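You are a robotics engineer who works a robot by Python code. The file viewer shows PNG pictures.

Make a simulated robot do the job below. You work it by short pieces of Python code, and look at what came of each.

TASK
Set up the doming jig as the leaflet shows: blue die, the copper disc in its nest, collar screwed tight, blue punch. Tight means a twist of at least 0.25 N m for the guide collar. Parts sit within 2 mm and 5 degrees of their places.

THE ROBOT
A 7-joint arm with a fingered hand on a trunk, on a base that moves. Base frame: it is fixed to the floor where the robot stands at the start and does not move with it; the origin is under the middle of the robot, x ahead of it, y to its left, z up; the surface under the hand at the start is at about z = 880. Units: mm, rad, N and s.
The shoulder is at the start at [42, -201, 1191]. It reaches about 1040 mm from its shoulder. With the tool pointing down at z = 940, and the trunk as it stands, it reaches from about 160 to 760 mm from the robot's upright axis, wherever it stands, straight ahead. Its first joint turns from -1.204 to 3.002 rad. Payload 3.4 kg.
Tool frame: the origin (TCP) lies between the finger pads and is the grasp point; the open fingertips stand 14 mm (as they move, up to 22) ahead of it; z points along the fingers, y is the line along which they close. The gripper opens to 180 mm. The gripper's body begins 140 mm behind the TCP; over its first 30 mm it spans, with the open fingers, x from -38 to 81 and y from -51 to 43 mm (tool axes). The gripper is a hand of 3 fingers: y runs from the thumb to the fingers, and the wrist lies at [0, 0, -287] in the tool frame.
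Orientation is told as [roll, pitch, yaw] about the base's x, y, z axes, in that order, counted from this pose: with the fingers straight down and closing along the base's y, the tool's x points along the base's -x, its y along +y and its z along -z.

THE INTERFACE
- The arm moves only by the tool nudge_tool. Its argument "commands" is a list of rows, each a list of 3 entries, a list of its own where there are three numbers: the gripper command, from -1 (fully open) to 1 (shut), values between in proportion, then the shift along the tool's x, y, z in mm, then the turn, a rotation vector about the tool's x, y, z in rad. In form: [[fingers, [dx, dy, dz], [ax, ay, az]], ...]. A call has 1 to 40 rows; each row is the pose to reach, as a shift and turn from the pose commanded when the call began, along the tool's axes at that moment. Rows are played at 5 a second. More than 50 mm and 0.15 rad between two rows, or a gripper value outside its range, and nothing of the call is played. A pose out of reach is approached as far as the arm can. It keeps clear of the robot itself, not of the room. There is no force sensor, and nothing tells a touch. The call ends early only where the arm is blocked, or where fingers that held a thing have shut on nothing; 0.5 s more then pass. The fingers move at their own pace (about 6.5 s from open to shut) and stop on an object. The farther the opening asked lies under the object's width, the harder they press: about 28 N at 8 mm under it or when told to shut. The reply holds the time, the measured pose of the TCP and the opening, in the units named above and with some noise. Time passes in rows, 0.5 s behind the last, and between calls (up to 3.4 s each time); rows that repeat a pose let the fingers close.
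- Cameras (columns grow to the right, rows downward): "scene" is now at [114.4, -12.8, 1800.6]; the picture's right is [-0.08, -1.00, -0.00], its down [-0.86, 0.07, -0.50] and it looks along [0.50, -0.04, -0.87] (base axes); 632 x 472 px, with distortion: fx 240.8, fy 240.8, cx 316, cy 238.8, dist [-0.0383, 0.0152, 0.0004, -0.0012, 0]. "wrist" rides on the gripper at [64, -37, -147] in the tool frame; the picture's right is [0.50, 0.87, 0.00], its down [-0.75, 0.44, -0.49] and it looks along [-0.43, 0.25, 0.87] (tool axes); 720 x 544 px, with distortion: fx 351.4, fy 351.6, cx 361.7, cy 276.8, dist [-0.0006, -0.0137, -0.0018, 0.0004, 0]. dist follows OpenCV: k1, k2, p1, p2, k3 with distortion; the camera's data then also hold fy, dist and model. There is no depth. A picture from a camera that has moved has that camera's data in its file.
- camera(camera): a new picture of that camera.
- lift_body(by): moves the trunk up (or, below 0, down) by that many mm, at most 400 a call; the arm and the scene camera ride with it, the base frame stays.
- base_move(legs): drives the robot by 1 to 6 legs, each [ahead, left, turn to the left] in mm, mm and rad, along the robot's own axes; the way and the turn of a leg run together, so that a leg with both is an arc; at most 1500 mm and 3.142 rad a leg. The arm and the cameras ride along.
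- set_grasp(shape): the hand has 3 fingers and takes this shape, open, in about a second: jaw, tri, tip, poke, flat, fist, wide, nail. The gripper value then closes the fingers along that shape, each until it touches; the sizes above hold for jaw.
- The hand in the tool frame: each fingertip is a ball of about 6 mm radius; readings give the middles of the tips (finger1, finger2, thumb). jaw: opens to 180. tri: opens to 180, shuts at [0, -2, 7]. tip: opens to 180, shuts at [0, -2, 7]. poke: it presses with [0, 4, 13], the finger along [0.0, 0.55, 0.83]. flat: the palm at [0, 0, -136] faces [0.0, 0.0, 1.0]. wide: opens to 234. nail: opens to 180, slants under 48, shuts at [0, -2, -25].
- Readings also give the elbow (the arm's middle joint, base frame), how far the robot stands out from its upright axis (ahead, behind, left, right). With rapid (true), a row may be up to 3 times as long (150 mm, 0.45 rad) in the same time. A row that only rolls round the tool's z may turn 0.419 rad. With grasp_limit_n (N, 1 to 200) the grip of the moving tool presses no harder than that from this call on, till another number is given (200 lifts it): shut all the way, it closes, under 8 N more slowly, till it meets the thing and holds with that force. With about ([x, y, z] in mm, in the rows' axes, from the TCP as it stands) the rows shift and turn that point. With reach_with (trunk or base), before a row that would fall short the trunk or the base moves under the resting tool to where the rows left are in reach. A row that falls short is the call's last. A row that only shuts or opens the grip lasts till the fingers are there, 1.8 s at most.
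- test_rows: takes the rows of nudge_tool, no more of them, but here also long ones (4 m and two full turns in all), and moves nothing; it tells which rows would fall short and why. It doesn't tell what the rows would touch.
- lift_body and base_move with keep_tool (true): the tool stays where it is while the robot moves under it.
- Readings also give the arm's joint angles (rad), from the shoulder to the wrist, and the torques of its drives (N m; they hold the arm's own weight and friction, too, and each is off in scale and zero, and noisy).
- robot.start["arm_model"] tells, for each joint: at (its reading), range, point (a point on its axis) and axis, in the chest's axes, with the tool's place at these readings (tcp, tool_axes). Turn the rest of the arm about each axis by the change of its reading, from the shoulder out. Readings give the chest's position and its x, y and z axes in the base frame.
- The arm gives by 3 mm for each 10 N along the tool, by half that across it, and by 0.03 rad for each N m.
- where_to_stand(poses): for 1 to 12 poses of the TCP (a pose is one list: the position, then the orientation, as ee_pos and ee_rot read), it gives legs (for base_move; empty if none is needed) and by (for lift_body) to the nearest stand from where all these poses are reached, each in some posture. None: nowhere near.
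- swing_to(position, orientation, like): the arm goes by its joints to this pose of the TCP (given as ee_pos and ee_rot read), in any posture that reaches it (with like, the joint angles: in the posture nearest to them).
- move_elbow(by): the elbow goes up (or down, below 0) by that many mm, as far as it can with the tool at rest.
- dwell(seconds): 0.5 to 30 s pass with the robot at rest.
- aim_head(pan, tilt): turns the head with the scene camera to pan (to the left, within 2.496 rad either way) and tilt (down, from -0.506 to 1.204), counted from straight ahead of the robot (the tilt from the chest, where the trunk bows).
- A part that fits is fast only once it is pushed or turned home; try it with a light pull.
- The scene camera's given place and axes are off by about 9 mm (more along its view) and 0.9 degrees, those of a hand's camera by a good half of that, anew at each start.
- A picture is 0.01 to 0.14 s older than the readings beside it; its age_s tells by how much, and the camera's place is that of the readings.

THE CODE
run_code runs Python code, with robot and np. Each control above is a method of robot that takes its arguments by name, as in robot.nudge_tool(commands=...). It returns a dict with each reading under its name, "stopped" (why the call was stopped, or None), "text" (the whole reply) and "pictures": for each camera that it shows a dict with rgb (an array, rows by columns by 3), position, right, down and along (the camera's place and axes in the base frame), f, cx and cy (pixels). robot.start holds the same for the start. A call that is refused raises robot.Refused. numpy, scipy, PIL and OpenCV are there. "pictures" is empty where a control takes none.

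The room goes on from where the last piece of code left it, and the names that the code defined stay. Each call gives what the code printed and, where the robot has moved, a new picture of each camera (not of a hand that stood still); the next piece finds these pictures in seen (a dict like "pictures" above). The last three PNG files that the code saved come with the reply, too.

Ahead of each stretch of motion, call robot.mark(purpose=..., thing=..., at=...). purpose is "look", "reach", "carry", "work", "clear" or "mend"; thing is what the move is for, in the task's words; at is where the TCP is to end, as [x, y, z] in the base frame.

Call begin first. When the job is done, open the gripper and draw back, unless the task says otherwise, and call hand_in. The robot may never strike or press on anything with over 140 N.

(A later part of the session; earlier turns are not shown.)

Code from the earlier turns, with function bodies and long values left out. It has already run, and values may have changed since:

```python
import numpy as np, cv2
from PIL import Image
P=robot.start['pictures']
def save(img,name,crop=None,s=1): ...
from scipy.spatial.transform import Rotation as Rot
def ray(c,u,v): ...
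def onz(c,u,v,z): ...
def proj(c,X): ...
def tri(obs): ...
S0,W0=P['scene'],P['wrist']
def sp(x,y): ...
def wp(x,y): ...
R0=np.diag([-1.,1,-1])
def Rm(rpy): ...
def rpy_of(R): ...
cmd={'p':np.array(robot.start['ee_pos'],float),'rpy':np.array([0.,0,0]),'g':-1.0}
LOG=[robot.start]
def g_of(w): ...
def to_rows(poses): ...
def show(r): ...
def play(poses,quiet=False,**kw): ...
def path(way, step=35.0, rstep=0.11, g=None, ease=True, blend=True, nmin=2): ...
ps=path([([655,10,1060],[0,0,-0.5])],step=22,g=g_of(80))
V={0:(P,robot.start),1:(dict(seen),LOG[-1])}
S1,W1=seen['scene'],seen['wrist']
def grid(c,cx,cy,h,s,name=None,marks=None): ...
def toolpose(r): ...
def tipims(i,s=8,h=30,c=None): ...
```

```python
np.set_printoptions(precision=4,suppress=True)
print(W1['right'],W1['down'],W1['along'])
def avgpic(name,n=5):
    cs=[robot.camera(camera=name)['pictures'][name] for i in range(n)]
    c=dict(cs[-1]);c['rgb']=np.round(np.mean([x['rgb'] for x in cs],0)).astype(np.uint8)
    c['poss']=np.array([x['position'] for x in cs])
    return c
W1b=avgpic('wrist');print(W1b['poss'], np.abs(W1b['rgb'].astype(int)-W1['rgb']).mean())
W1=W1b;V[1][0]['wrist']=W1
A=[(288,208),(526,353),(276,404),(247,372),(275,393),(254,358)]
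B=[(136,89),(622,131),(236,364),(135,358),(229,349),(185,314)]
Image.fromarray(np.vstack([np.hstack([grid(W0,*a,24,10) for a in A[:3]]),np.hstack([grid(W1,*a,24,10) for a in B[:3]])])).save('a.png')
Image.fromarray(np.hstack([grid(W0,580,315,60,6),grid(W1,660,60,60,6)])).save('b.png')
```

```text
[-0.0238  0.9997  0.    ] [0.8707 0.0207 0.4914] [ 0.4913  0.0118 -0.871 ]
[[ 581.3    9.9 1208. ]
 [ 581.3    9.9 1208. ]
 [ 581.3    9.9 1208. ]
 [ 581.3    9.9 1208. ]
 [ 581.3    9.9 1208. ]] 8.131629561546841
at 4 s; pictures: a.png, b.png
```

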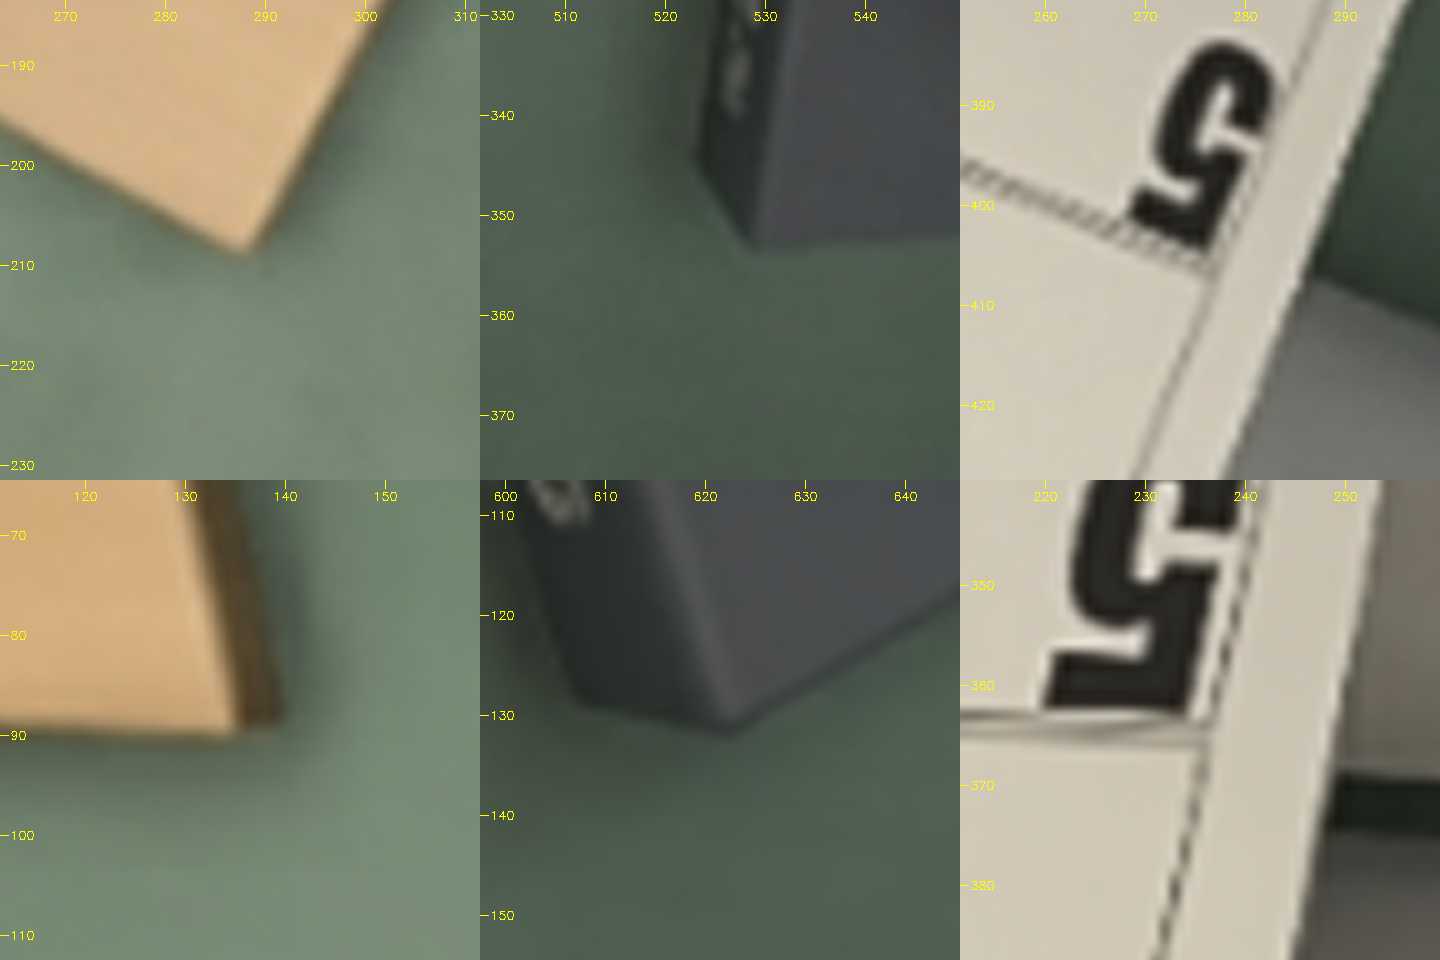

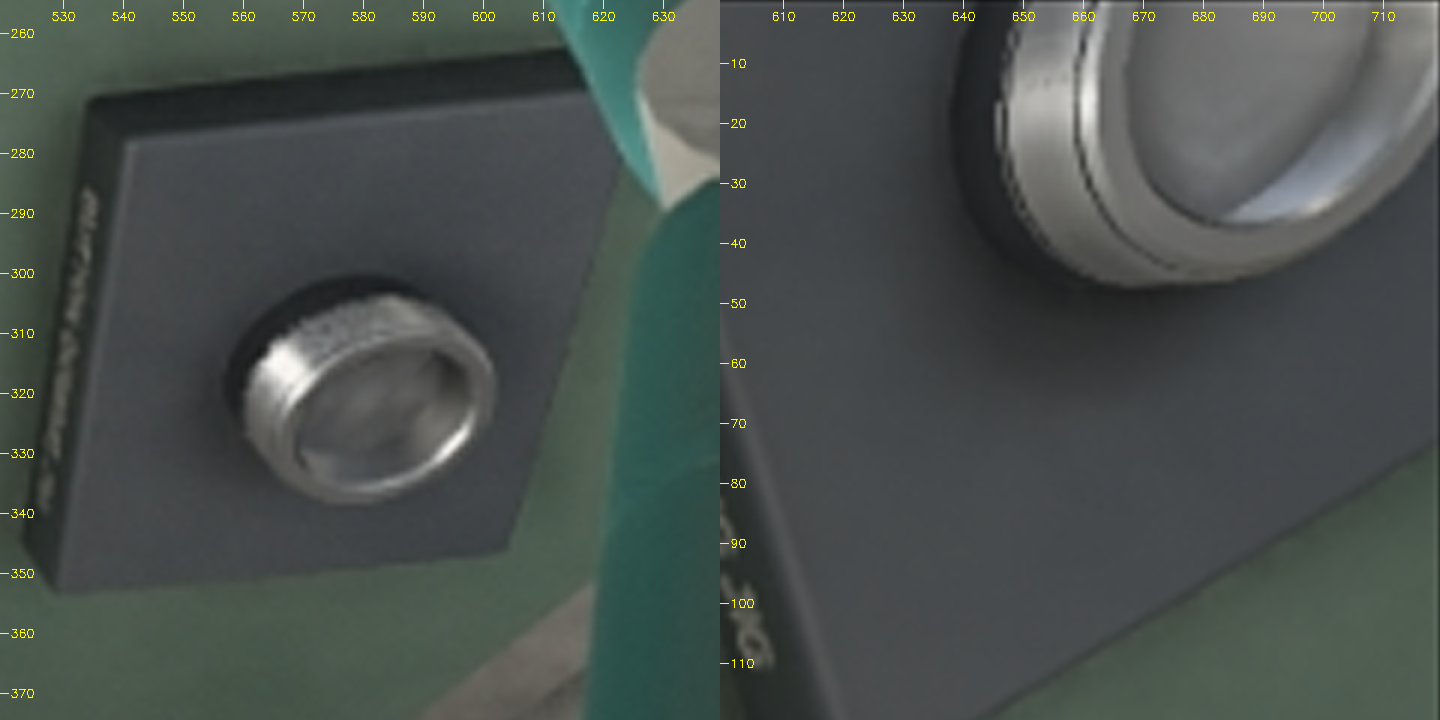

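```python
from scipy.optimize import least_squares
np.set_printoptions(precision=3,suppress=True)
WC={0:W0,1:W1}
st=0.4915
MR=np.array([[.5,np.sqrt(3)/2,0],[-np.sqrt(3)/2*np.sqrt(1-st*st),.5*np.sqrt(1-st*st),-st],[-np.sqrt(3)/2*st,.5*st,np.sqrt(1-st*st)]]).T
MT=np.array([64.0,-36.95,-147.3])
TC=dict(W0);TC.update(position=MT,right=MR[:,0],down=MR[:,1],along=MR[:,2])
def camR(c):
    R=np.stack([c['right'],c['down'],c['along']],1);U,_,Vt=np.linalg.svd(R);return U@Vt
def corr(c,x=None):
    x=CAL if x is None else x
    R=camR(c);d=dict(c);d['position']=c['position']+R@x[:3]
    R2=R@Rot.from_rotvec(x[3:6]).as_matrix();d.update(right=R2[:,0],down=R2[:,1],along=R2[:,2]);return d
def tcp_of(c):
    Rt=camR(c)@MR.T;return c['position']-Rt@MT,Rt
OBS={'die':[(0,367.3,322.7),(1,335.0,205.2)],
 'board':[(0,287.8,209.2),(1,135.3,90.2)],
 'jigT':[(0,529.0,353.6),(1,622.7,132.4)],
 'jigB':[(0,522.7,344.8),(1,607.3,128.8)],
 '5a':[(0,268.0,401.2),(1,219.5,362.2)],'5b':[(0,276.2,405.0),(1,234.0,363.0)]}
a30=np.array([np.sqrt(3)/2,.5,0]);a150=np.array([-np.sqrt(3)/2,.5,0]);a270=np.array([0,-1.,0]);ez=np.array([0,0,1.])
TIPS=[(a150*96+7.1*ez,364.4,400.8),(a150*46+7.3*ez,364.3,337.7),(a30*46+7.3*ez,453.5,214.3),(a270*46+7.3*ez,275.5,215.0)]
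CAL=np.zeros(6)
def BA(zsig=3):
    names=list(OBS);X0=[tri([(WC[i],u,v) for i,u,v in OBS[n]])[0] for n in names]
    def f(x):
        cs={i:corr(c,x) for i,c in WC.items()};res=[x[:3]/3.,x[3:6]/0.006,[x[6]/zsig]]
        t=corr(TC,x)
        for p,u,v in TIPS: res.append((proj(t,p+ez*x[6])[0]-[u,v])/1.0)
        for k,n in enumerate(names):
            for i,u,v in OBS[n]: res.append((proj(cs[i],x[7+3*k:10+3*k])[0]-[u,v])/0.4)
        return np.concatenate(res)
    s=least_squares(f,np.r_[np.zeros(7),np.ravel(X0)],x_scale='jac');C=np.sqrt(np.diag(np.linalg.inv(s.jac.T@s.jac)))
    print('cal',s.x[:7],'+-',C[:7],'cost',s.cost);print(s.fun[7:])
    for k,n in enumerate(names): print(n,s.x[7+3*k:10+3*k],C[7+3*k:10+3*k])
    return s.x[:6]
BA(0.3);CAL=BA(4)
```

```text
cal [-1.49  -3.258  2.439  0.004  0.001  0.002 -0.037] +- [0.589 0.423 0.846 0.002 0.003 0.004 0.299] cost 2.800671513409463
[-0.377  0.398 -0.089 -1.031  0.129  0.366  0.069 -0.034  0.209 -0.123
 -0.087  0.129  0.006 -0.004 -0.002  0.004 -0.613 -0.062  0.282 -0.107
  0.598  0.042 -0.278  0.116 -0.171  0.258  0.049 -0.203  0.201 -0.299
 -0.058  0.234]
die [676.03  -12.43  903.767] [0.702 0.689 1.68 ]
board [ 590.107 -171.623  888.215] [0.677 0.828 1.447]
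jigT [611.55  224.209 896.223] [0.839 2.064 2.373]
jigB [610.975 221.662 878.716] [0.845 2.102 2.442]
5a [ 767.809  -94.58  1004.02 ] [0.842 0.481 1.219]
5b [ 768.538  -83.787 1004.001] [0.869 0.465 1.228]
cal [-1.463 -2.075  0.45   0.004  0.001  0.002 -2.506] +- [0.588 1.24  2.133 0.002 0.003 0.004 2.45 ] cost 2.2852793805346954
[-0.372  0.501 -0.089 -0.961  0.218  0.331 -0.03  -0.066  0.214 -0.126
 -0.089  0.132  0.007 -0.004 -0.003  0.005 -0.641 -0.065  0.295 -0.112
  0.573  0.04  -0.266  0.111 -0.159  0.239  0.045 -0.188  0.214 -0.318
 -0.061  0.249]
die [676.09  -12.44  906.161] [0.704 0.689 2.895]
board [ 590.179 -171.608  890.598] [0.681 0.828 2.757]
jigT [611.634 224.128 898.618] [0.842 2.064 3.345]
jigB [611.061 221.58  881.117] [0.849 2.102 3.398]
5a [ 767.853  -94.574 1006.395] [0.843 0.481 2.638]
5b [ 768.581  -83.782 1006.376] [0.87  0.465 2.642]
at 4 s; pictures: none, as the robot has not moved
```

```python
def snap(n=3):
    c=avgpic('wrist',n);i=len(LOG)-1;WC[i]=c
    p,R=tcp_of(c);print('view',i,'tcp from cam',p,rpy_of(R),'minus cmd',p-cmd['p'],rpy_of(R@Rm(cmd['rpy']).T@R0));return c
for i in (0,1):
    p,R=tcp_of(WC[i]);print(p,rpy_of(R))
robot.mark(purpose='reach',thing='blue die',at=[676,-12,905])
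r=play(path([([674,-10,1000],[0,0,-0.33]),([676,-13,945],[0,0,-0.25])],step=22,g=g_of(58)))
W2=snap()
grid(W2,362,225,70,8,'a.png');
```

```text
[ 496.53  -124.213 1145.929] [0.001 0.    0.001]
[ 655.162   11.667 1060.691] [-0.   0.  -0.5]
LOG 2 cmd [676. -13. 945.] [ 0.    0.   -0.25] 0.356 pics []
  stopped None
  time 6.0
  ee_pos [674.4, -11.2, 946.1]
  ee_rot [0.002, 0.006, -0.25]
  width 58.1
  fingertips [[30.3, 17.1, 7.6], [-30.5, 17.6, 7.6], [0.1, -34.9, 6.1]]
  joint angles [1.778, 0.244, -1.712, 0.951, -1.401, 1.559, 2.517]
  joint torques [27.54, -0.77, 7.55, -0.58, 0.75, -0.22, -0.14]
  elbow [418.8, -263.9, 1236.3]
  robot x, y, heading [-4.4, -0.6, -0.002]
  chest position [27.6, -2.9, 1191.0]
view 2 tcp from cam [675.794 -10.671 948.129] [ 0.002  0.004 -0.251] minus cmd [-0.206  2.329  3.129] [ 0.003  0.003 -0.001]
at 6 s; pictures: scene, wrist, a.png
```

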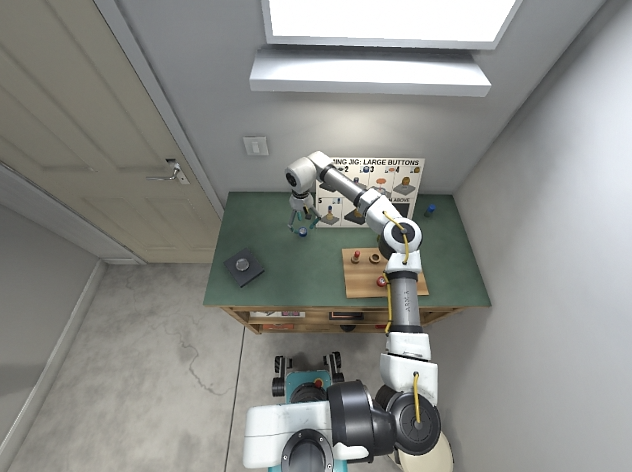

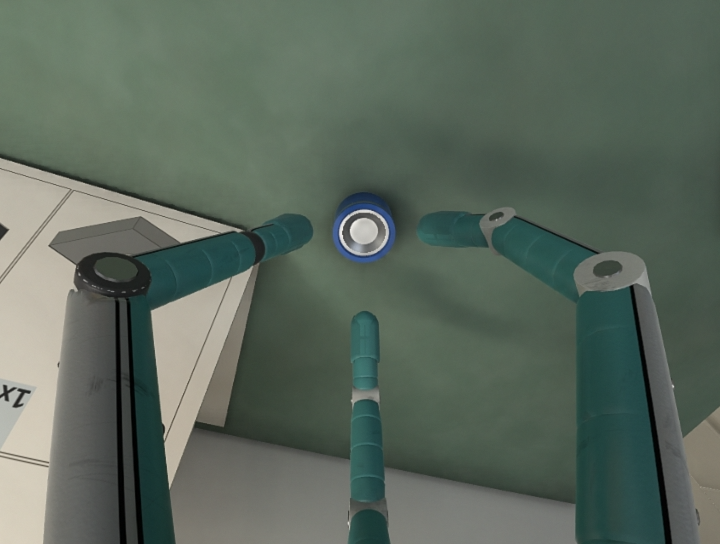

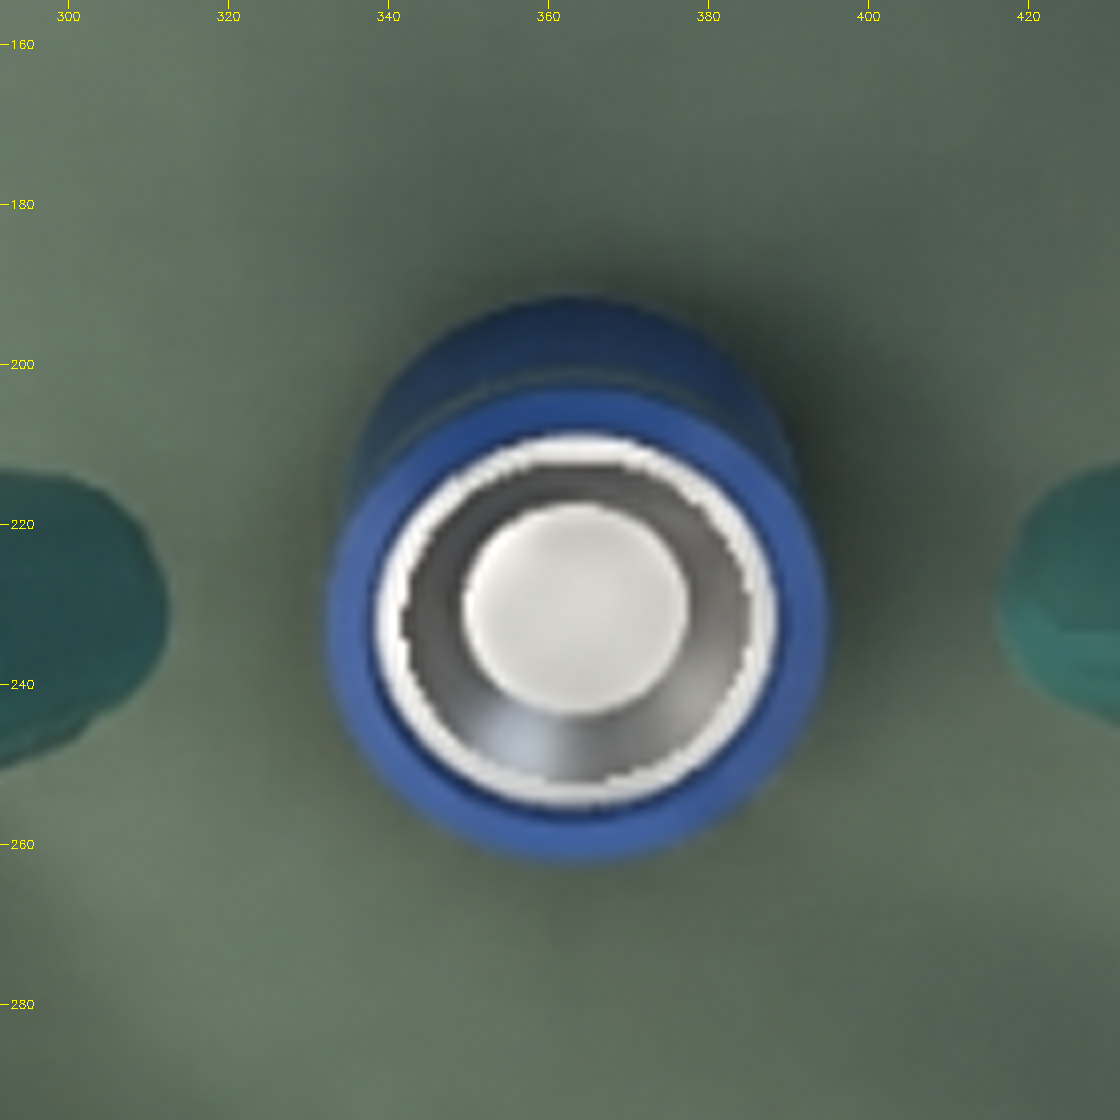

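```python
from scipy.ndimage import map_coordinates, gaussian_filter1d
S2=avgpic('scene',4)
save(S2['rgb'],'b.png',(305,150,465,240),9)
def circ(C,r,th): return np.array(C,float)+r*np.stack([np.cos(th),np.sin(th),0*th],1)
def camaz(c,C): d=c['position']-np.array(C);return np.arctan2(d[1],d[0])
def edges(c,C,r,arcs=((-180,180),),w=3.,n=5,minmag=3,sign=0):
    # arcs in degrees, 0 = side nearest to the camera
    th=np.concatenate([np.radians(np.arange(a,b,n)) for a,b in arcs])+camaz(c,C)
    p=proj(c,circ(C,r,th));t=proj(c,circ(C,r,th+.01))-p;nn=np.stack([t[:,1],-t[:,0]],1);nn/=np.linalg.norm(nn,axis=1)[:,None]
    pc=proj(c,C)[0];nn*=np.sign(((p-pc)*nn).sum(1))[:,None]
    s=np.arange(-w-2,w+2.01,.1);img=c['rgb'].astype(float);out=[]
    for q,m in zip(p,nn):
        xy=q+np.outer(s,m)
        if xy.min()<0 or xy[:,0].max()>img.shape[1]-1 or xy[:,1].max()>img.shape[0]-1: continue
        pr=np.stack([map_coordinates(img[:,:,k],[xy[:,1],xy[:,0]],order=1) for k in range(3)],1)
        d=gaussian_filter1d(pr,5,axis=0,order=1)*10
        g=np.linalg.norm(d,axis=1) if sign==0 else sign*d.sum(1)/1.7
        g=g[20:-20];k=np.argmax(g)
        if g[k]>minmag and 0<k<len(g)-1: out.append(xy[k+20])
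    return np.array(out)
def backz(c,E,z):
    K=np.array([[c['f'],0,c['cx']],[0,c['fy'],c['cy']],[0,0,1]])
    p=cv2.undistortPoints(np.array(E,float).reshape(-1,1,2),K,np.array(c['dist']))[:,0]
    d=np.outer(p[:,0],c['right'])+np.outer(p[:,1],c['down'])+c['along']
    return c['position']+d*((z-c['position'][2])/d[:,2])[:,None]
def cres(c,E,C,r):
    X=backz(c,E,C[2]);return (np.linalg.norm(X[:,:2]-C[:2],axis=1)-r)*c['f']/((np.array(C)-c['position'])@c['along'])
def cfit(items,C,r,fixz=False,fixr=False):
    def un(x): return np.array([x[0],x[1],C[2] if fixz else x[2]]),(r if fixr else x[3])
    s=least_squares(lambda x:np.concatenate([cres(c,E,*un(x)) for c,E in items]),np.r_[C,r],loss='soft_l1',f_scale=.3)
    return (*un(s.x),float(np.median(np.abs(s.fun))))
D=np.array([676.1,-12.4,906.2]);Ed={}
for i in (0,1,2):
    c=corr(WC[i]);E=edges(c,D,18,w=2.5 if i else 1.2);Cc,rr,e=cfit([(c,E)],D,18,fixz=True)
    E=edges(c,Cc,rr,w=1.);Ed[i]=E;print(i,len(E),cfit([(c,E)],D,18,fixz=True))
D,rd,e=cfit([(corr(WC[i]),Ed[i]) for i in Ed],D,18);print(D,rd,e)
c=corr(W2)
for z in (876,878,880,882,884): print(z,proj(c,circ([D[0],D[1],z],rd-.5,np.array([camaz(c,D)]))))
grid(W2,362,225,50,10,'a.png',marks=Ed[2]);
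```

```text
0 66 (array([676.747, -12.23 , 906.2  ]), np.float64(17.89790155949896), 0.21866088779599796)
1 72 (array([676.385, -12.333, 906.2  ]), np.float64(17.972215976389673), 0.08261552784269265)
2 19 (array([676.258, -11.485, 906.2  ]), np.float64(17.844573513055376), 0.41682712790228493)
[676.159 -12.229 906.846] 17.866017933759892 0.14962279680952104
876 [[360.49  187.434]]
878 [[360.497 188.291]]
880 [[360.503 189.162]]
882 [[360.51  190.047]]
884 [[360.517 190.947]]
at 6 s; pictures: b.png, a.png
```

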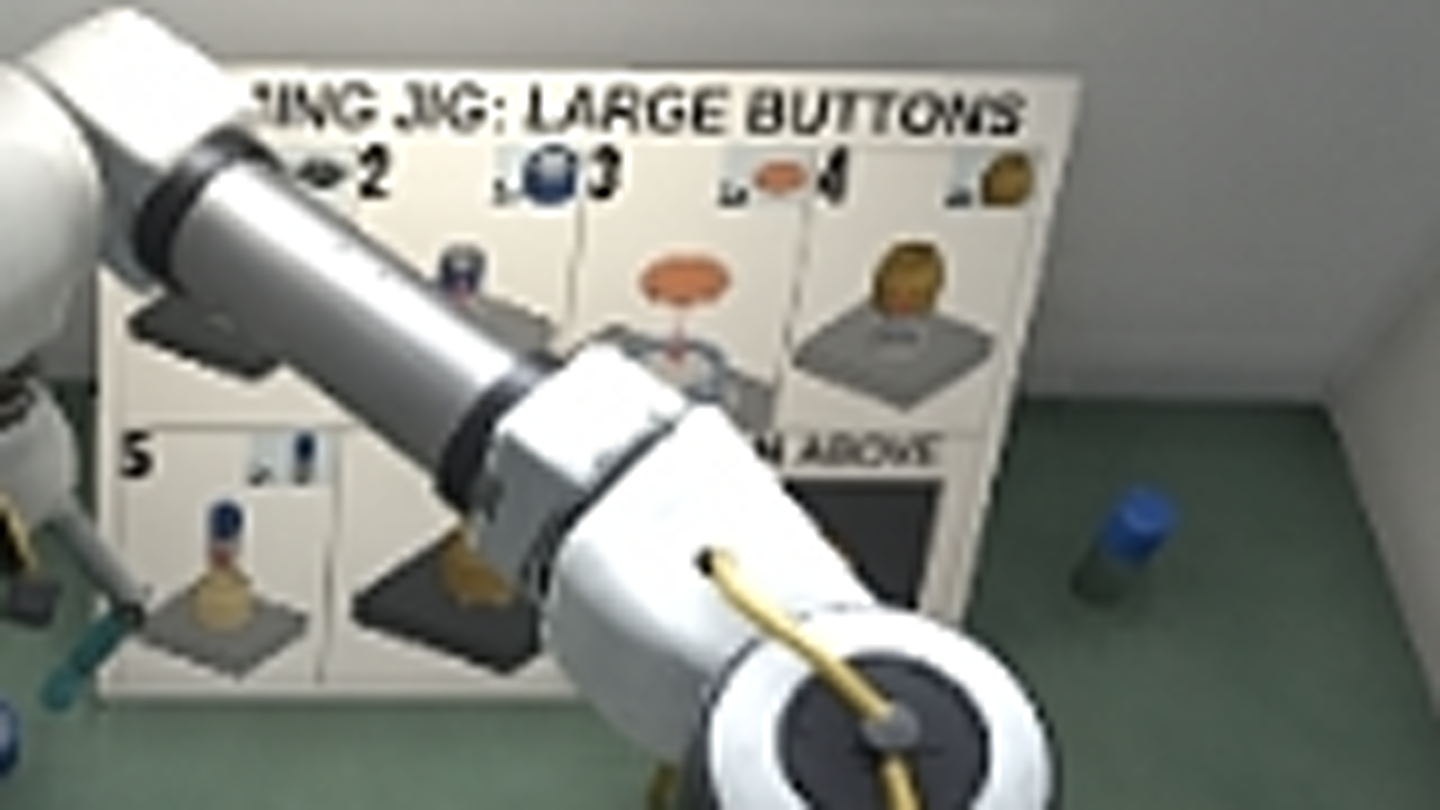

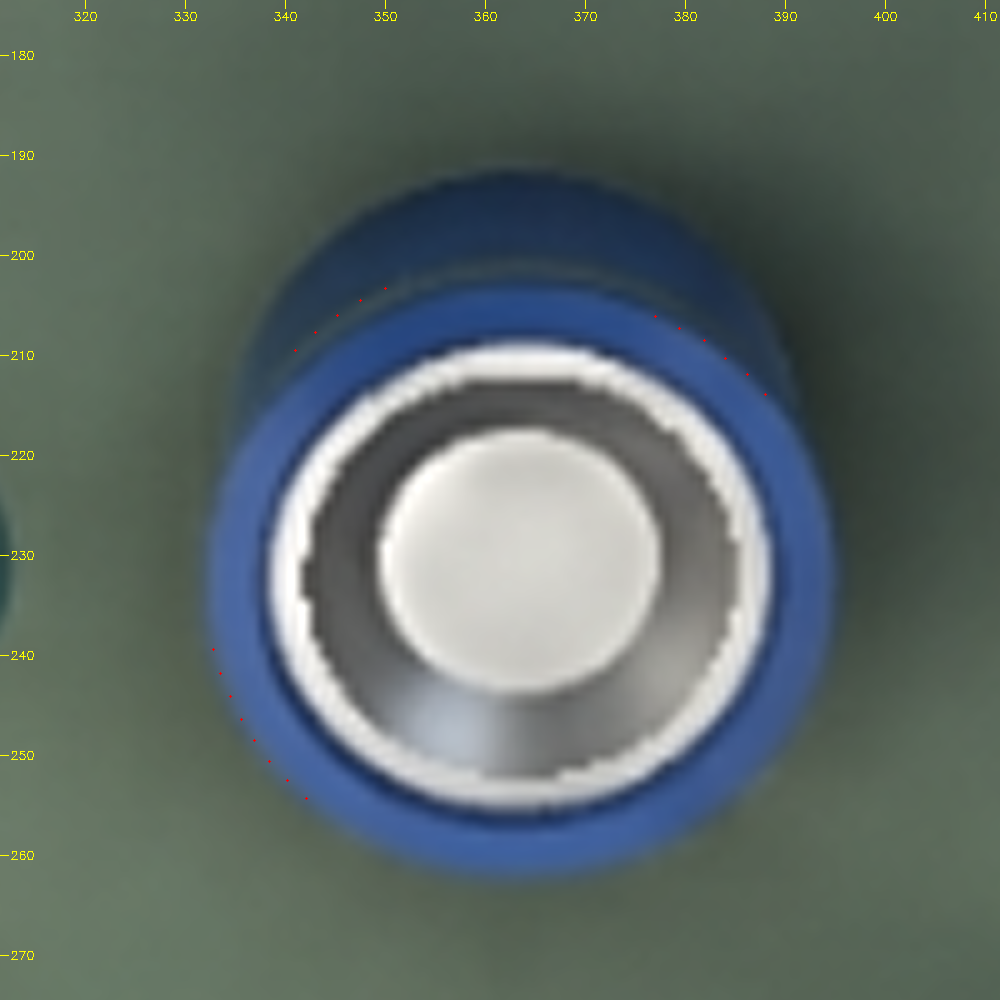

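```python
def fit1(c,C,r,arcs=((-180,180),),ws=(4,2,1.2),fixr=False,**kw):
    C=np.array(C,float)
    for w in ws:
        E=edges(c,C,r,arcs,w=w,**kw);C,r,e=cfit([(c,E)],C,r,fixz=True,fixr=fixr)
    return C,float(r),e,E
c=corr(W2)
C,rr,e,E=fit1(c,onz(c,363.5,233.5,906.2),18,ws=(2,1.2));Ed[2]=E;print(C,rr,e,len(E),proj(c,C))
print(cfit([(corr(WC[i]),Ed[i]) for i in Ed],D,18))
print(seen['wrist']['position'],W2['poss'],seen['wrist']['age_s'],W2['age_s'])
c2=corr(seen['wrist']);print(fit1(c2,C,18,ws=(2,1.2))[:3],tcp_of(seen['wrist'])[0])
c3=avgpic('wrist');print(c3['poss'],fit1(corr(c3),C,18,ws=(2,1.2))[:3])
AM=robot.start['arm_model']
def FKc(q):
    R=np.eye(3);t=np.zeros(3);ax=[];pt=[]
    for j in range(7):
        a=np.array(AM['axis'][j]);a=a/np.linalg.norm(a);p=np.array(AM['point'][j]);ax.append(R@a);pt.append(R@p+t)
        Rj=Rot.from_rotvec(a*(q[j]-AM['at'][j])).as_matrix();t=t+R@(p-Rj@p);R=R@Rj
    return R@np.array(AM['tcp'])+t,R@np.array(AM['tool_axes']).T,np.array(ax),np.array(pt)
def FK(r):
    p,R,ax,pt=FKc(r['joint angles']);Ac=np.array(r['chest axes']).T;pc=np.array(r['chest position'])
    return Ac@p+pc,Ac@R,ax@Ac.T,pt@Ac.T+pc
for r in LOG: p,R,_,_=FK(r);print(p,rpy_of(R),r['ee_pos'],r['ee_rot'])
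```

```text
[677.026 -10.361 906.2  ] 17.973999943753874 0.10441426144733684 72 [[363.573 233.981]]
(array([676.015, -11.261, 908.285]), np.float64(17.83688641751576), 0.7973042648925439)
[ 605.1  -31.  1095.6] [[ 605.1  -31.  1095.6]
 [ 605.1  -31.  1095.6]
 [ 605.1  -31.  1095.6]] 0.042 0.042
(array([677.033, -10.363, 906.2  ]), 17.981883841627546, 0.10349758524862457) [675.794 -10.671 948.129]
[[ 605.1  -31.  1095.6]
 [ 605.1  -31.  1095.6]
 [ 605.1  -31.  1095.6]
 [ 605.1  -31.  1095.6]
 [ 605.1  -31.  1095.6]] (array([677.023, -10.366, 906.2  ]), 17.976716068964492, 0.1052594747070285)
[ 492.198 -119.613 1148.775] [-0.002 -0.005 -0.001] [495.4, -124.5, 1145.0] [0.002, 0.002, -0.002]
[ 650.482   16.799 1062.675] [-0.002 -0.003 -0.497] [655.3, 11.5, 1060.6] [0.0, 0.001, -0.499]
[671.102  -6.972 949.368] [-0.001  0.003 -0.249] [674.4, -11.2, 946.1] [0.002, 0.006, -0.25]
at 6 s; pictures: none, as the robot has not moved
```

```python
pk={0:[(246,279),(242,304),(272,295),(303,326)],1:[(155,221),(155,357),(251,253),(166,326)],2:[(73,191),(49,246),(139,216),(35,385)]}
Image.fromarray(np.vstack([np.hstack([grid(WC[i],*a,15,12) for a in pk[i]]) for i in pk])).save('a.png')
Image.fromarray(np.hstack([grid(W2,*a,24,10) for a in [(434,228),(364,325),(296,230)]])).save('b.png')
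```

```text
at 6 s; pictures: a.png, b.png
```

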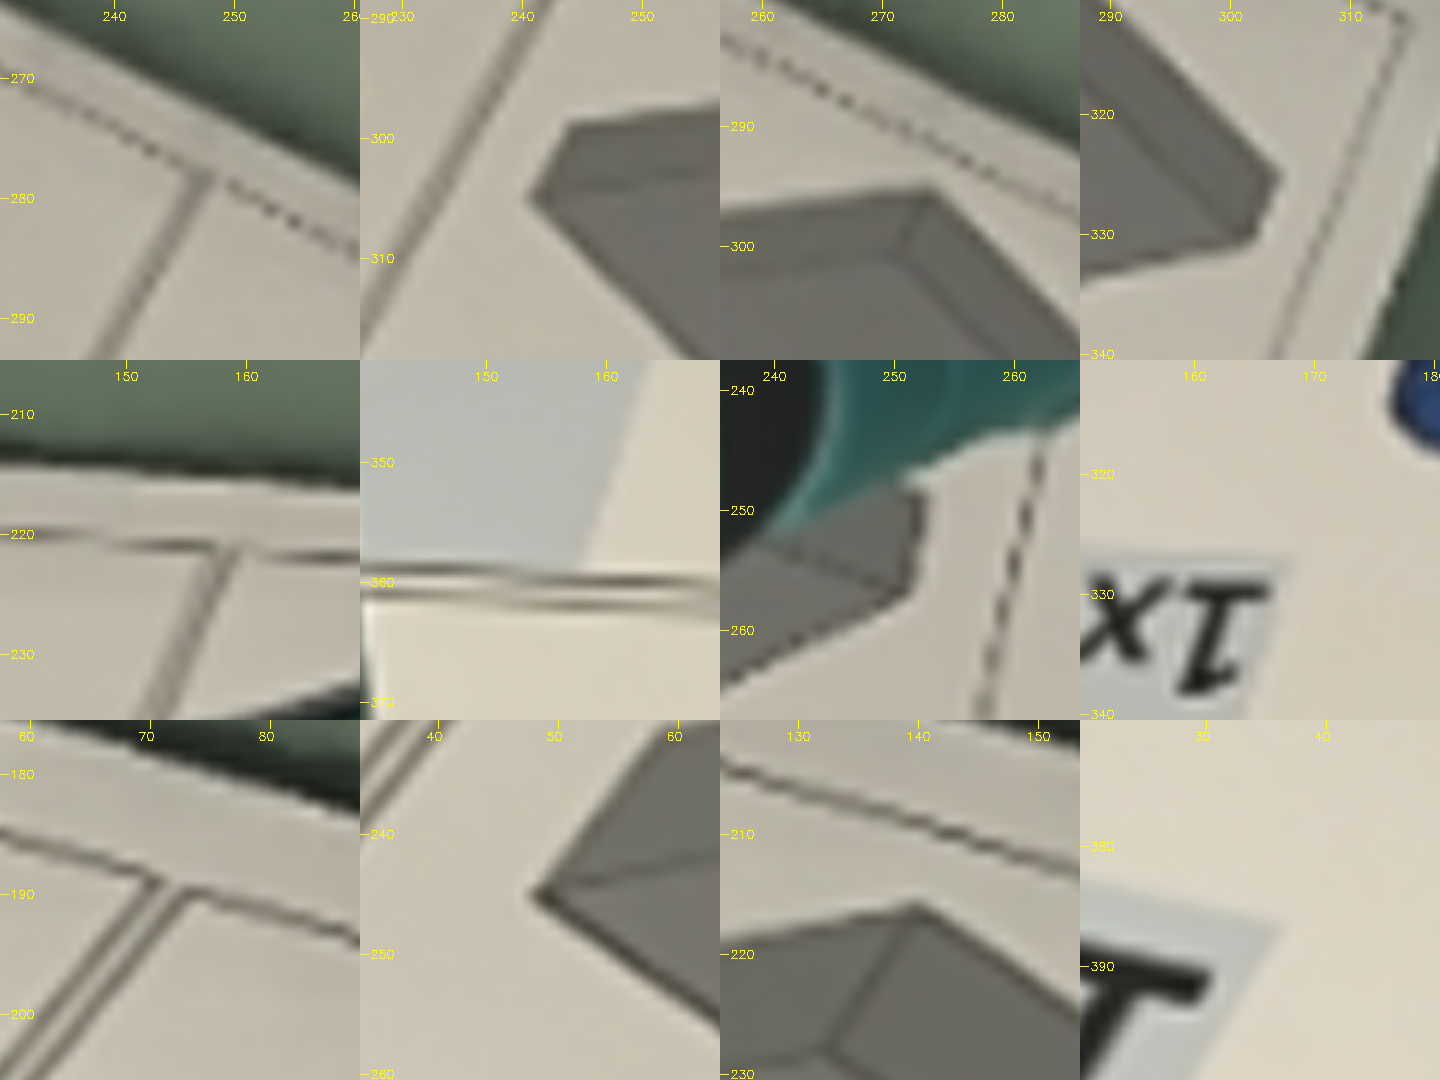

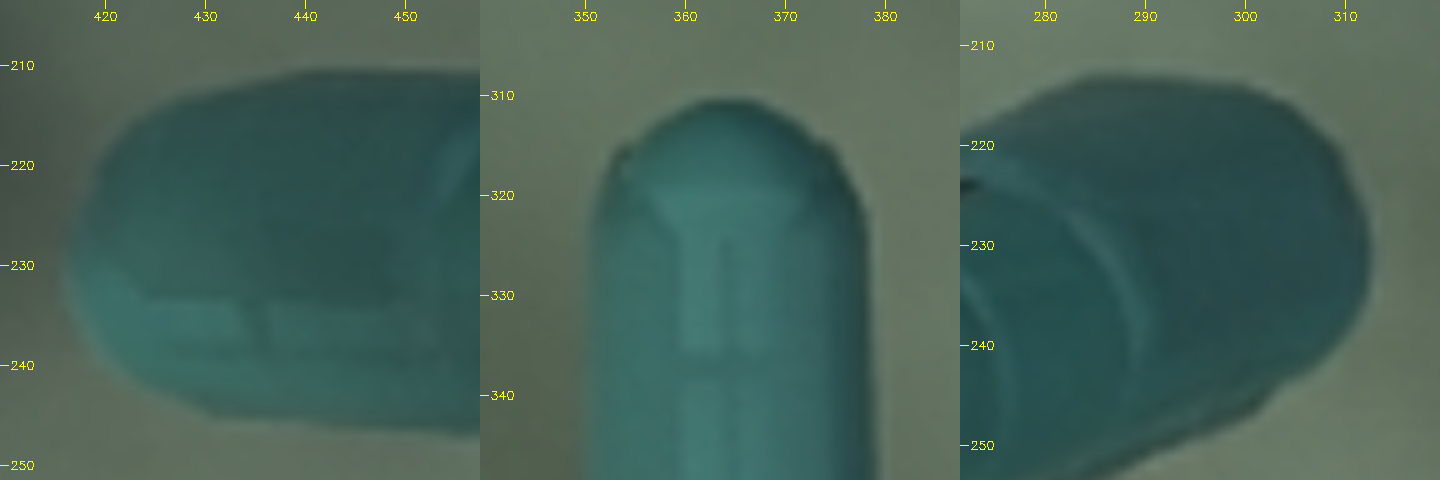

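```python
OBS['die']=[(i,*proj(corr(WC[i]),cfit([(corr(WC[i]),Ed[i])],D,18,fixz=True)[0])[0]) for i in (0,1,2)]
OBS['T']=[(0,247.6,278.0),(1,158.8,221.4),(2,72.2,189.2)]
OBS['g1']=[(0,240.3,305.0),(2,47.3,245.0)]
OBS['g2']=[(0,274.1,294.9),(2,140.0,215.7)]
OBS['g3']=[(0,301.9,330.8),(1,251.4,257.2)]
OBS['g4']=[(1,168.2,327.0),(2,36.4,386.6)]
TIPS.append((a150*35+7.3*ez,364.3,321.7))
CIRC={'dieR':(np.r_[D,18],[(i,Ed[i][::4]) for i in (0,1,2)])}
def BA(zsig=3,ps=.5,rs=.001,verbose=True):
    names=list(OBS);X0=[tri([(WC[i],u,v) for i,u,v in OBS[n]])[0] for n in names]
    vs=sorted({o[0] for n in names for o in OBS[n]}|{o[0] for n in CIRC for o in CIRC[n][1]});cn=list(CIRC)
    n1=7+3*len(names);n2=n1+4*len(cn)
    def f(x):
        res=[x[:3]/3.,x[3:6]/0.006,[x[6]/zsig]];cs={}
        for k,i in enumerate(vs):
            e=x[n2+6*k:n2+6*k+6];cs[i]=corr(corr(WC[i],x),np.r_[camR(WC[i]).T@e[:3],camR(WC[i]).T@e[3:]])
        t=corr(TC,x)
        for p,u,v in TIPS: res.append((proj(t,p+ez*x[6])[0]-[u,v])/1.0)
        for k,n in enumerate(names):
            for i,u,v in OBS[n]: res.append((proj(cs[i],x[7+3*k:10+3*k])[0]-[u,v])/0.3)
        for k,n in enumerate(cn):
            y=x[n1+4*k:n1+4*k+4]
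            for i,E in CIRC[n][1]: res.append(cres(cs[i],E,y[:3],y[3])/.6)
        for k,i in enumerate(vs):
            e=x[n2+6*k:n2+6*k+6];res+= [e[:3]/ps,e[3:]/rs]
        return np.concatenate(res)
    s=least_squares(f,np.r_[CAL,0,np.ravel(X0),np.ravel([CIRC[n][0] for n in cn]),np.zeros(6*len(vs))],x_scale='jac');C=np.sqrt(np.diag(np.linalg.inv(s.jac.T@s.jac)))
    print('cal',s.x[:3],s.x[3:6]*1e3,s.x[6],'+-',C[:7],'cost',s.cost)
    if verbose:
        for k,n in enumerate(names[:4]): print(n,s.x[7+3*k:10+3*k],C[7+3*k:10+3*k])
    for k,n in enumerate(cn): print(n,s.x[n1+4*k:n1+4*k+4],C[n1+4*k:n1+4*k+4])
    for k,i in enumerate(vs): print(' view',i,s.x[n2+6*k:n2+6*k+3],1e3*s.x[n2+6*k+3:n2+6*k+6])
    return s.x[:6]
BA(3,.05,.0001);CAL=BA(3,.6,.002)
```

```text
cal [-2.916 -3.347  0.191] [ 0.892  9.298 11.116] -1.845410528829115 +- [0.275 1.074 1.904 0.001 0.001 0.002 2.15 ] cost 21.850330424816228
die [675.756 -10.334 907.271] [0.535 0.348 2.388]
board [ 589.262 -169.307  887.982] [0.385 0.529 2.301]
jigT [612.071 225.541 902.257] [0.785 1.299 2.629]
jigB [611.562 223.423 884.506] [0.786 1.304 2.67 ]
dieR [675.767 -10.294 907.259  17.878] [0.44  0.325 2.264 0.087]
 view 0 [ 0.011 -0.002 -0.012] [-0.019 -0.009 -0.019]
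 view 1 [0.013 0.032 0.025] [ 0.038 -0.021  0.028]
 view 2 [-0.024 -0.03  -0.014] [-0.017  0.02  -0.011]
cal [-2.083 -2.859  0.906] [1.573 4.233 3.228] -2.2289630152078828 +- [0.684 1.162 1.915 0.003 0.004 0.004 2.161] cost 9.883750150930153
die [676.595 -11.034 906.441] [0.956 0.733 2.596]
board [ 590.591 -170.36   889.346] [0.948 0.87  2.628]
jigT [611.726 225.19  899.653] [1.23  2.148 3.361]
jigB [611.204 222.787 882.068] [1.249 2.148 3.408]
dieR [676.579 -11.017 906.509  17.896] [0.906 0.726 2.482 0.112]
 view 0 [ 0.073  0.167 -0.179] [ 0.044 -0.019 -0.096]
 view 1 [-0.015  0.457  0.439] [0.775 0.204 0.396]
 view 2 [-0.058 -0.624 -0.261] [-0.112 -0.213  0.032]
at 6 s; pictures: none, as the robot has not moved
```

```python
c0,c1=corr(W0),corr(W1)
E0=np.array([(568.3,328),(570,333),(577,335.3),(585,334.2),(593,330),(598.3,323),(598,316.5),(593,312.4),(585,311.8),(577,315),(571,321)])
E1=np.array([(667.6,5),(667.3,15),(669,25),(673,32),(680,36),(690,36.5),(700,33),(710,25),(717,15)])
B,rb,e=cfit([(c0,E0),(c1,E1)],np.array([530,235,920.]),18);print(B,rb,e)
ims=[]
for c,cc in ((c0,(580,320)),(c1,(680,22))):
    th=np.radians(np.arange(0,360,10));az=camaz(c,B)
    m=[proj(c,circ(B,rb,th)),proj(c,circ(B,23,th))]
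    for d in (10,15): m.append(proj(c,circ(B-[0,0,d],rb-.5,az+np.pi+np.linspace(-.6,.6,8))))
    m.append(proj(c,circ(B-[0,0,22],24,az+np.linspace(-.6,.6,8))))
    ims.append(grid(c,*cc,40,9,marks=np.vstack(m)))
Image.fromarray(np.hstack(ims)).save('a.png')
```

```text
[527.36  228.87  922.759] 19.351125464904865 0.20501492274373598
at 6 s; pictures: a.png
```

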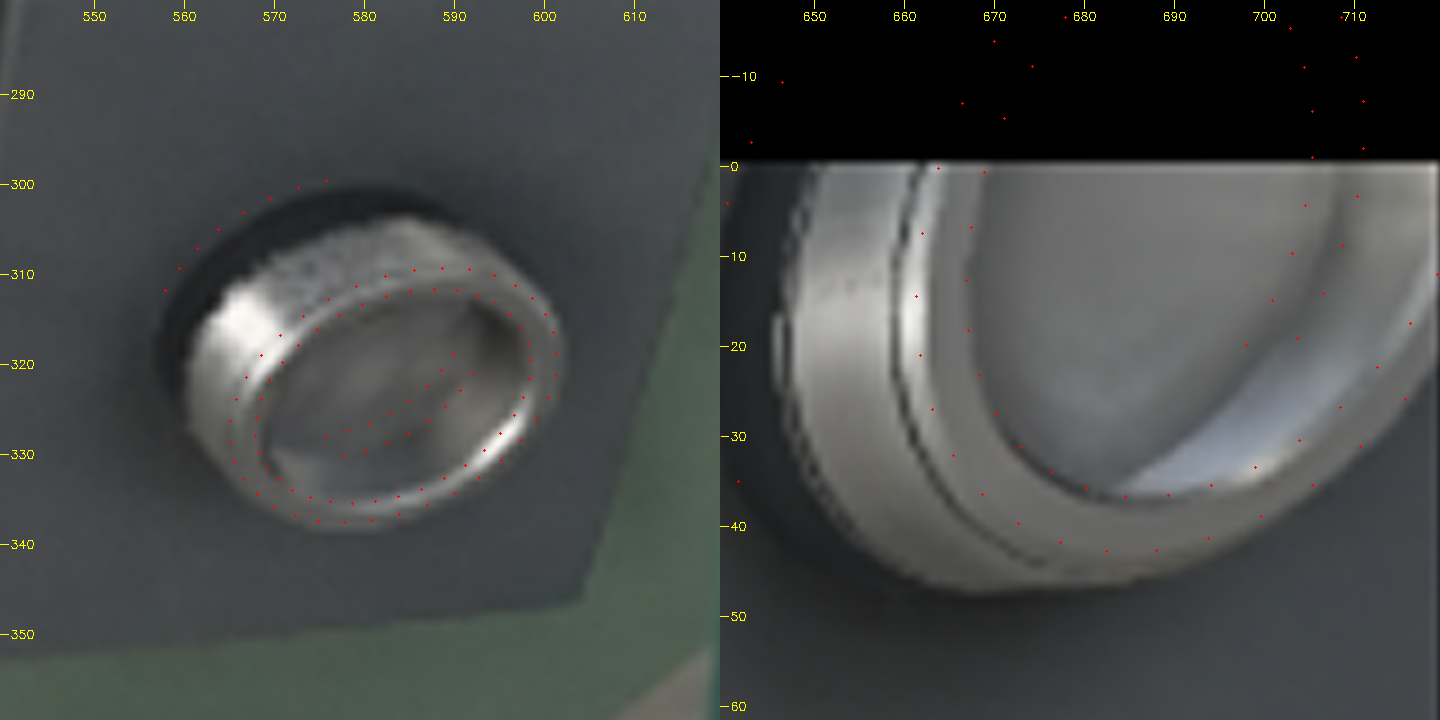

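```python
robot.mark(purpose='reach',thing='blue die',at=[677,-11,907])
r=play(path([([676.8,-12.6,906],[-0.001,-0.002,-0.25])],step=12,g=g_of(46)))
W3=snap();c=corr(W3)
C,rr,e,E=fit1(c,[676.6,-11,906.5],18,ws=(4,2,1.2),arcs=((30,330),));Ed[3]=E;print(C,rr,e,len(E))
grid(W3,364,268,70,8,'a.png',marks=E);
```

```text
LOG 3 cmd [676.8 -12.6 906. ] [-0.001 -0.002 -0.25 ] 0.489 pics []
  stopped None
  time 7.6
  ee_pos [676.5, -11.0, 907.5]
  ee_rot [0.002, 0.006, -0.25]
  width 45.4
  fingertips [[24.8, 14.4, 7.0], [-26.1, 14.9, 7.3], [-0.3, -28.8, 7.8]]
  joint angles [1.728, 0.244, -1.728, 0.953, -1.426, 1.504, 2.519]
  joint torques [27.35, -0.87, 7.62, -0.72, 0.8, -0.21, 0.03]
  elbow [422.1, -263.6, 1216.4]
  robot x, y, heading [-4.4, -0.6, -0.002]
  chest position [27.5, -2.8, 1191.0]
view 3 tcp from cam [676.294 -10.834 908.176] [ 0.003  0.004 -0.248] minus cmd [-0.506  1.766  2.176] [0.005 0.005 0.002]
[675.779 -11.498 906.5  ] 17.796104516844412 0.10962694570113929 60
at 8 s; pictures: scene, wrist, a.png
```

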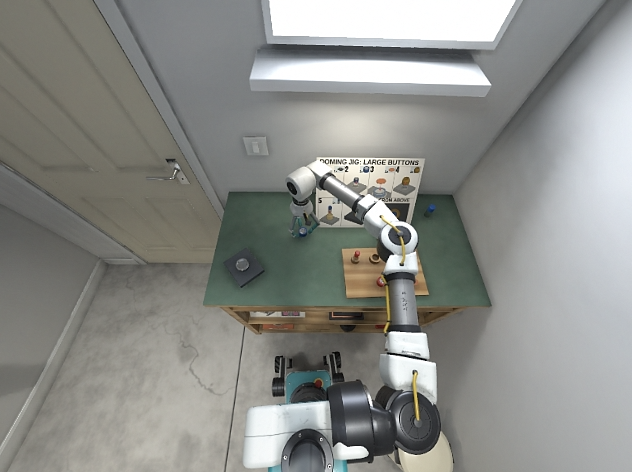

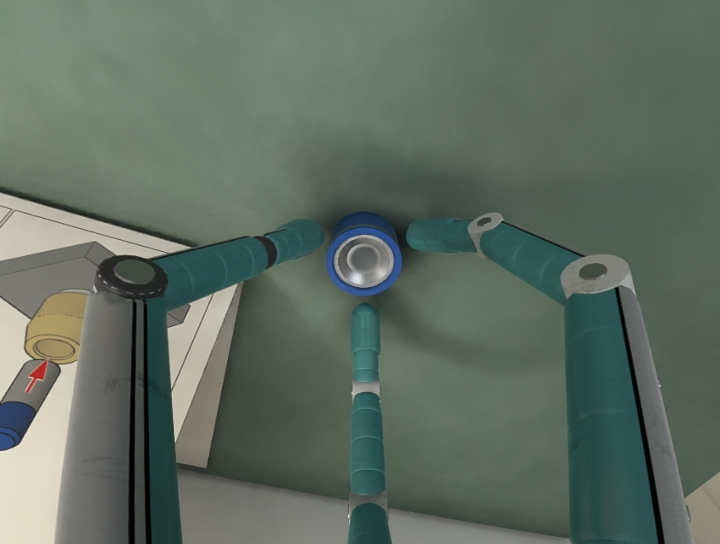

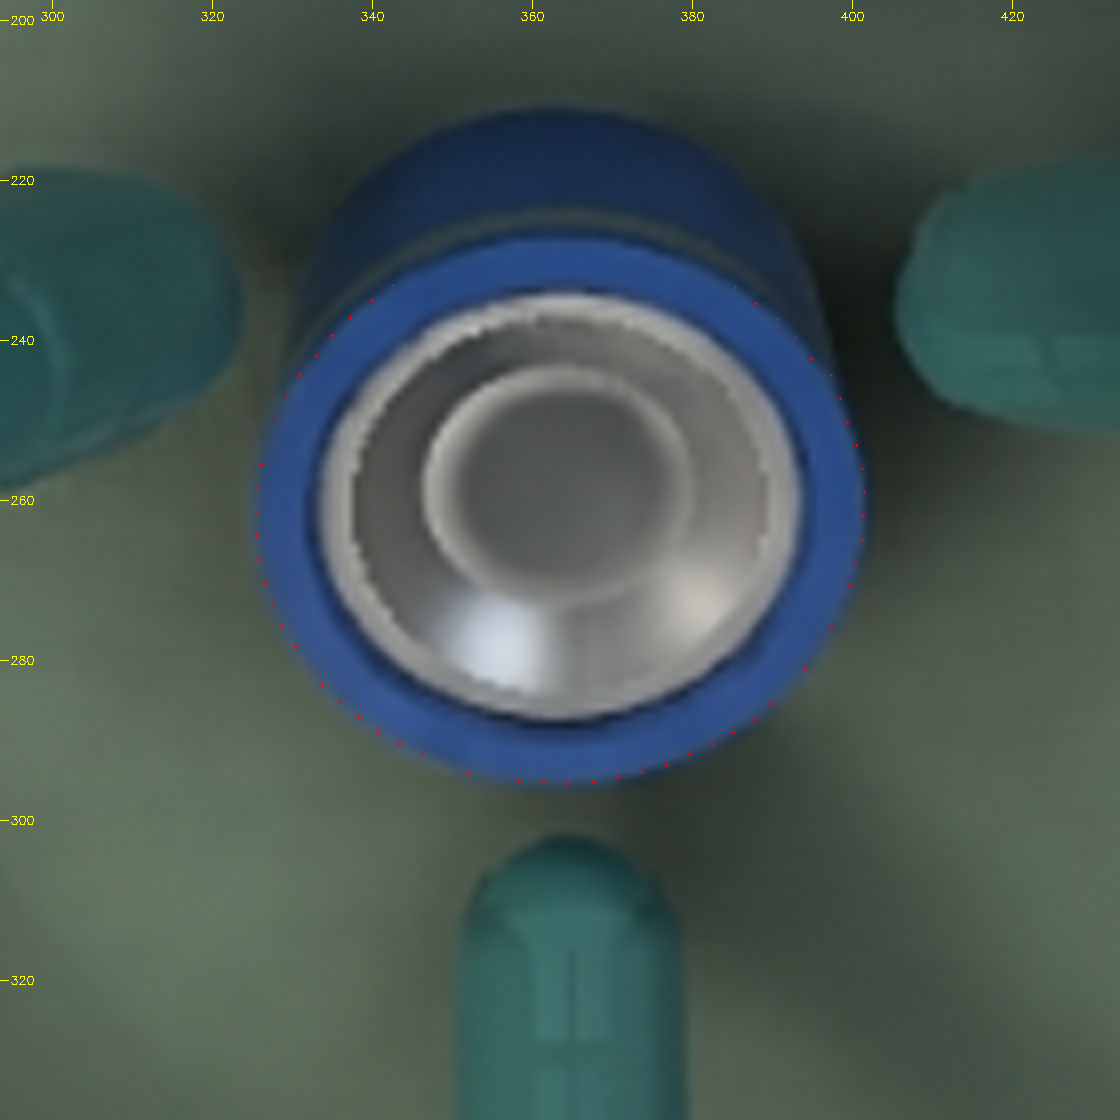

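```python
ps=path([([677,-12.6,975],[0,0,-0.25]),([560,180,1010],[0,0,0.6]),([527,228,990],[0,0,0.8])],step=32,g=1.0)
t=robot.test_rows(commands=to_rows(ps))['text'];print(len(ps),t)
r=play([(cmd['p'],cmd['rpy'],1.0)],grasp_limit_n=18)
W4=snap()
if 30<r['width']<39 and t.startswith('every'):
    robot.mark(purpose='carry',thing='blue die',at=[527,229,936])
    r=play(ps);W5=snap()
    Image.fromarray(np.hstack([grid(W4,364,245,72,5),grid(W5,364,245,72,5)])).save('a.png')
```

```text
14 every row is in reach
fingertips at the last pose, as now bent (base frame): [[498.0, 222.0, 985.0], [534.0, 259.0, 985.0], [547.0, 210.0, 984.0]]
LOG 4 cmd [676.8 -12.6 906. ] [-0.001 -0.002 -0.25 ] 1.0 pics []
  stopped None
  time 9.1
  ee_pos [676.6, -11.2, 907.4]
  ee_rot [0.003, 0.006, -0.25]
  width 32.5
  fingertips [[19.1, 12.3, 7.1], [-17.0, 10.1, 6.4], [0.1, -21.7, 6.2]]
  joint angles [1.728, 0.244, -1.728, 0.953, -1.426, 1.504, 2.517]
  joint torques [27.16, -1.47, 7.32, -0.85, 0.86, -0.25, -0.13]
  elbow [422.5, -264.5, 1213.7]
  robot x, y, heading [-4.4, -0.6, -0.002]
  chest position [27.4, -2.8, 1191.0]
view 4 tcp from cam [676.484 -10.99  908.177] [ 0.003  0.004 -0.248] minus cmd [-0.316  1.61   2.177] [0.006 0.005 0.002]
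LOG 5 cmd [527. 228. 990.] [0.  0.  0.8] 1.0 pics []
  stopped None
  time 12.4
  ee_pos [524.3, 229.9, 992.5]
  ee_rot [-0.001, 0.004, 0.797]
  width 33.9
  fingertips [[20.3, 12.5, 7.7], [-16.0, 10.0, 6.1], [0.1, -21.7, 6.2]]
  joint angles [1.836, -0.161, -1.611, 1.0, -1.377, 1.616, 1.936]
  joint torques [24.72, 0.36, 8.25, -1.54, 0.98, -0.25, -0.14]
  elbow [411.5, -107.9, 1258.8]
  robot x, y, heading [-4.4, -0.6, -0.002]
  chest position [27.0, -1.1, 1191.9]
view 5 tcp from cam [525.695 230.985 991.538] [-0.002  0.003  0.797] minus cmd [-1.305  2.985  1.538] [-0.004  0.001 -0.003]
at 12 s; pictures: scene, wrist, a.png
```

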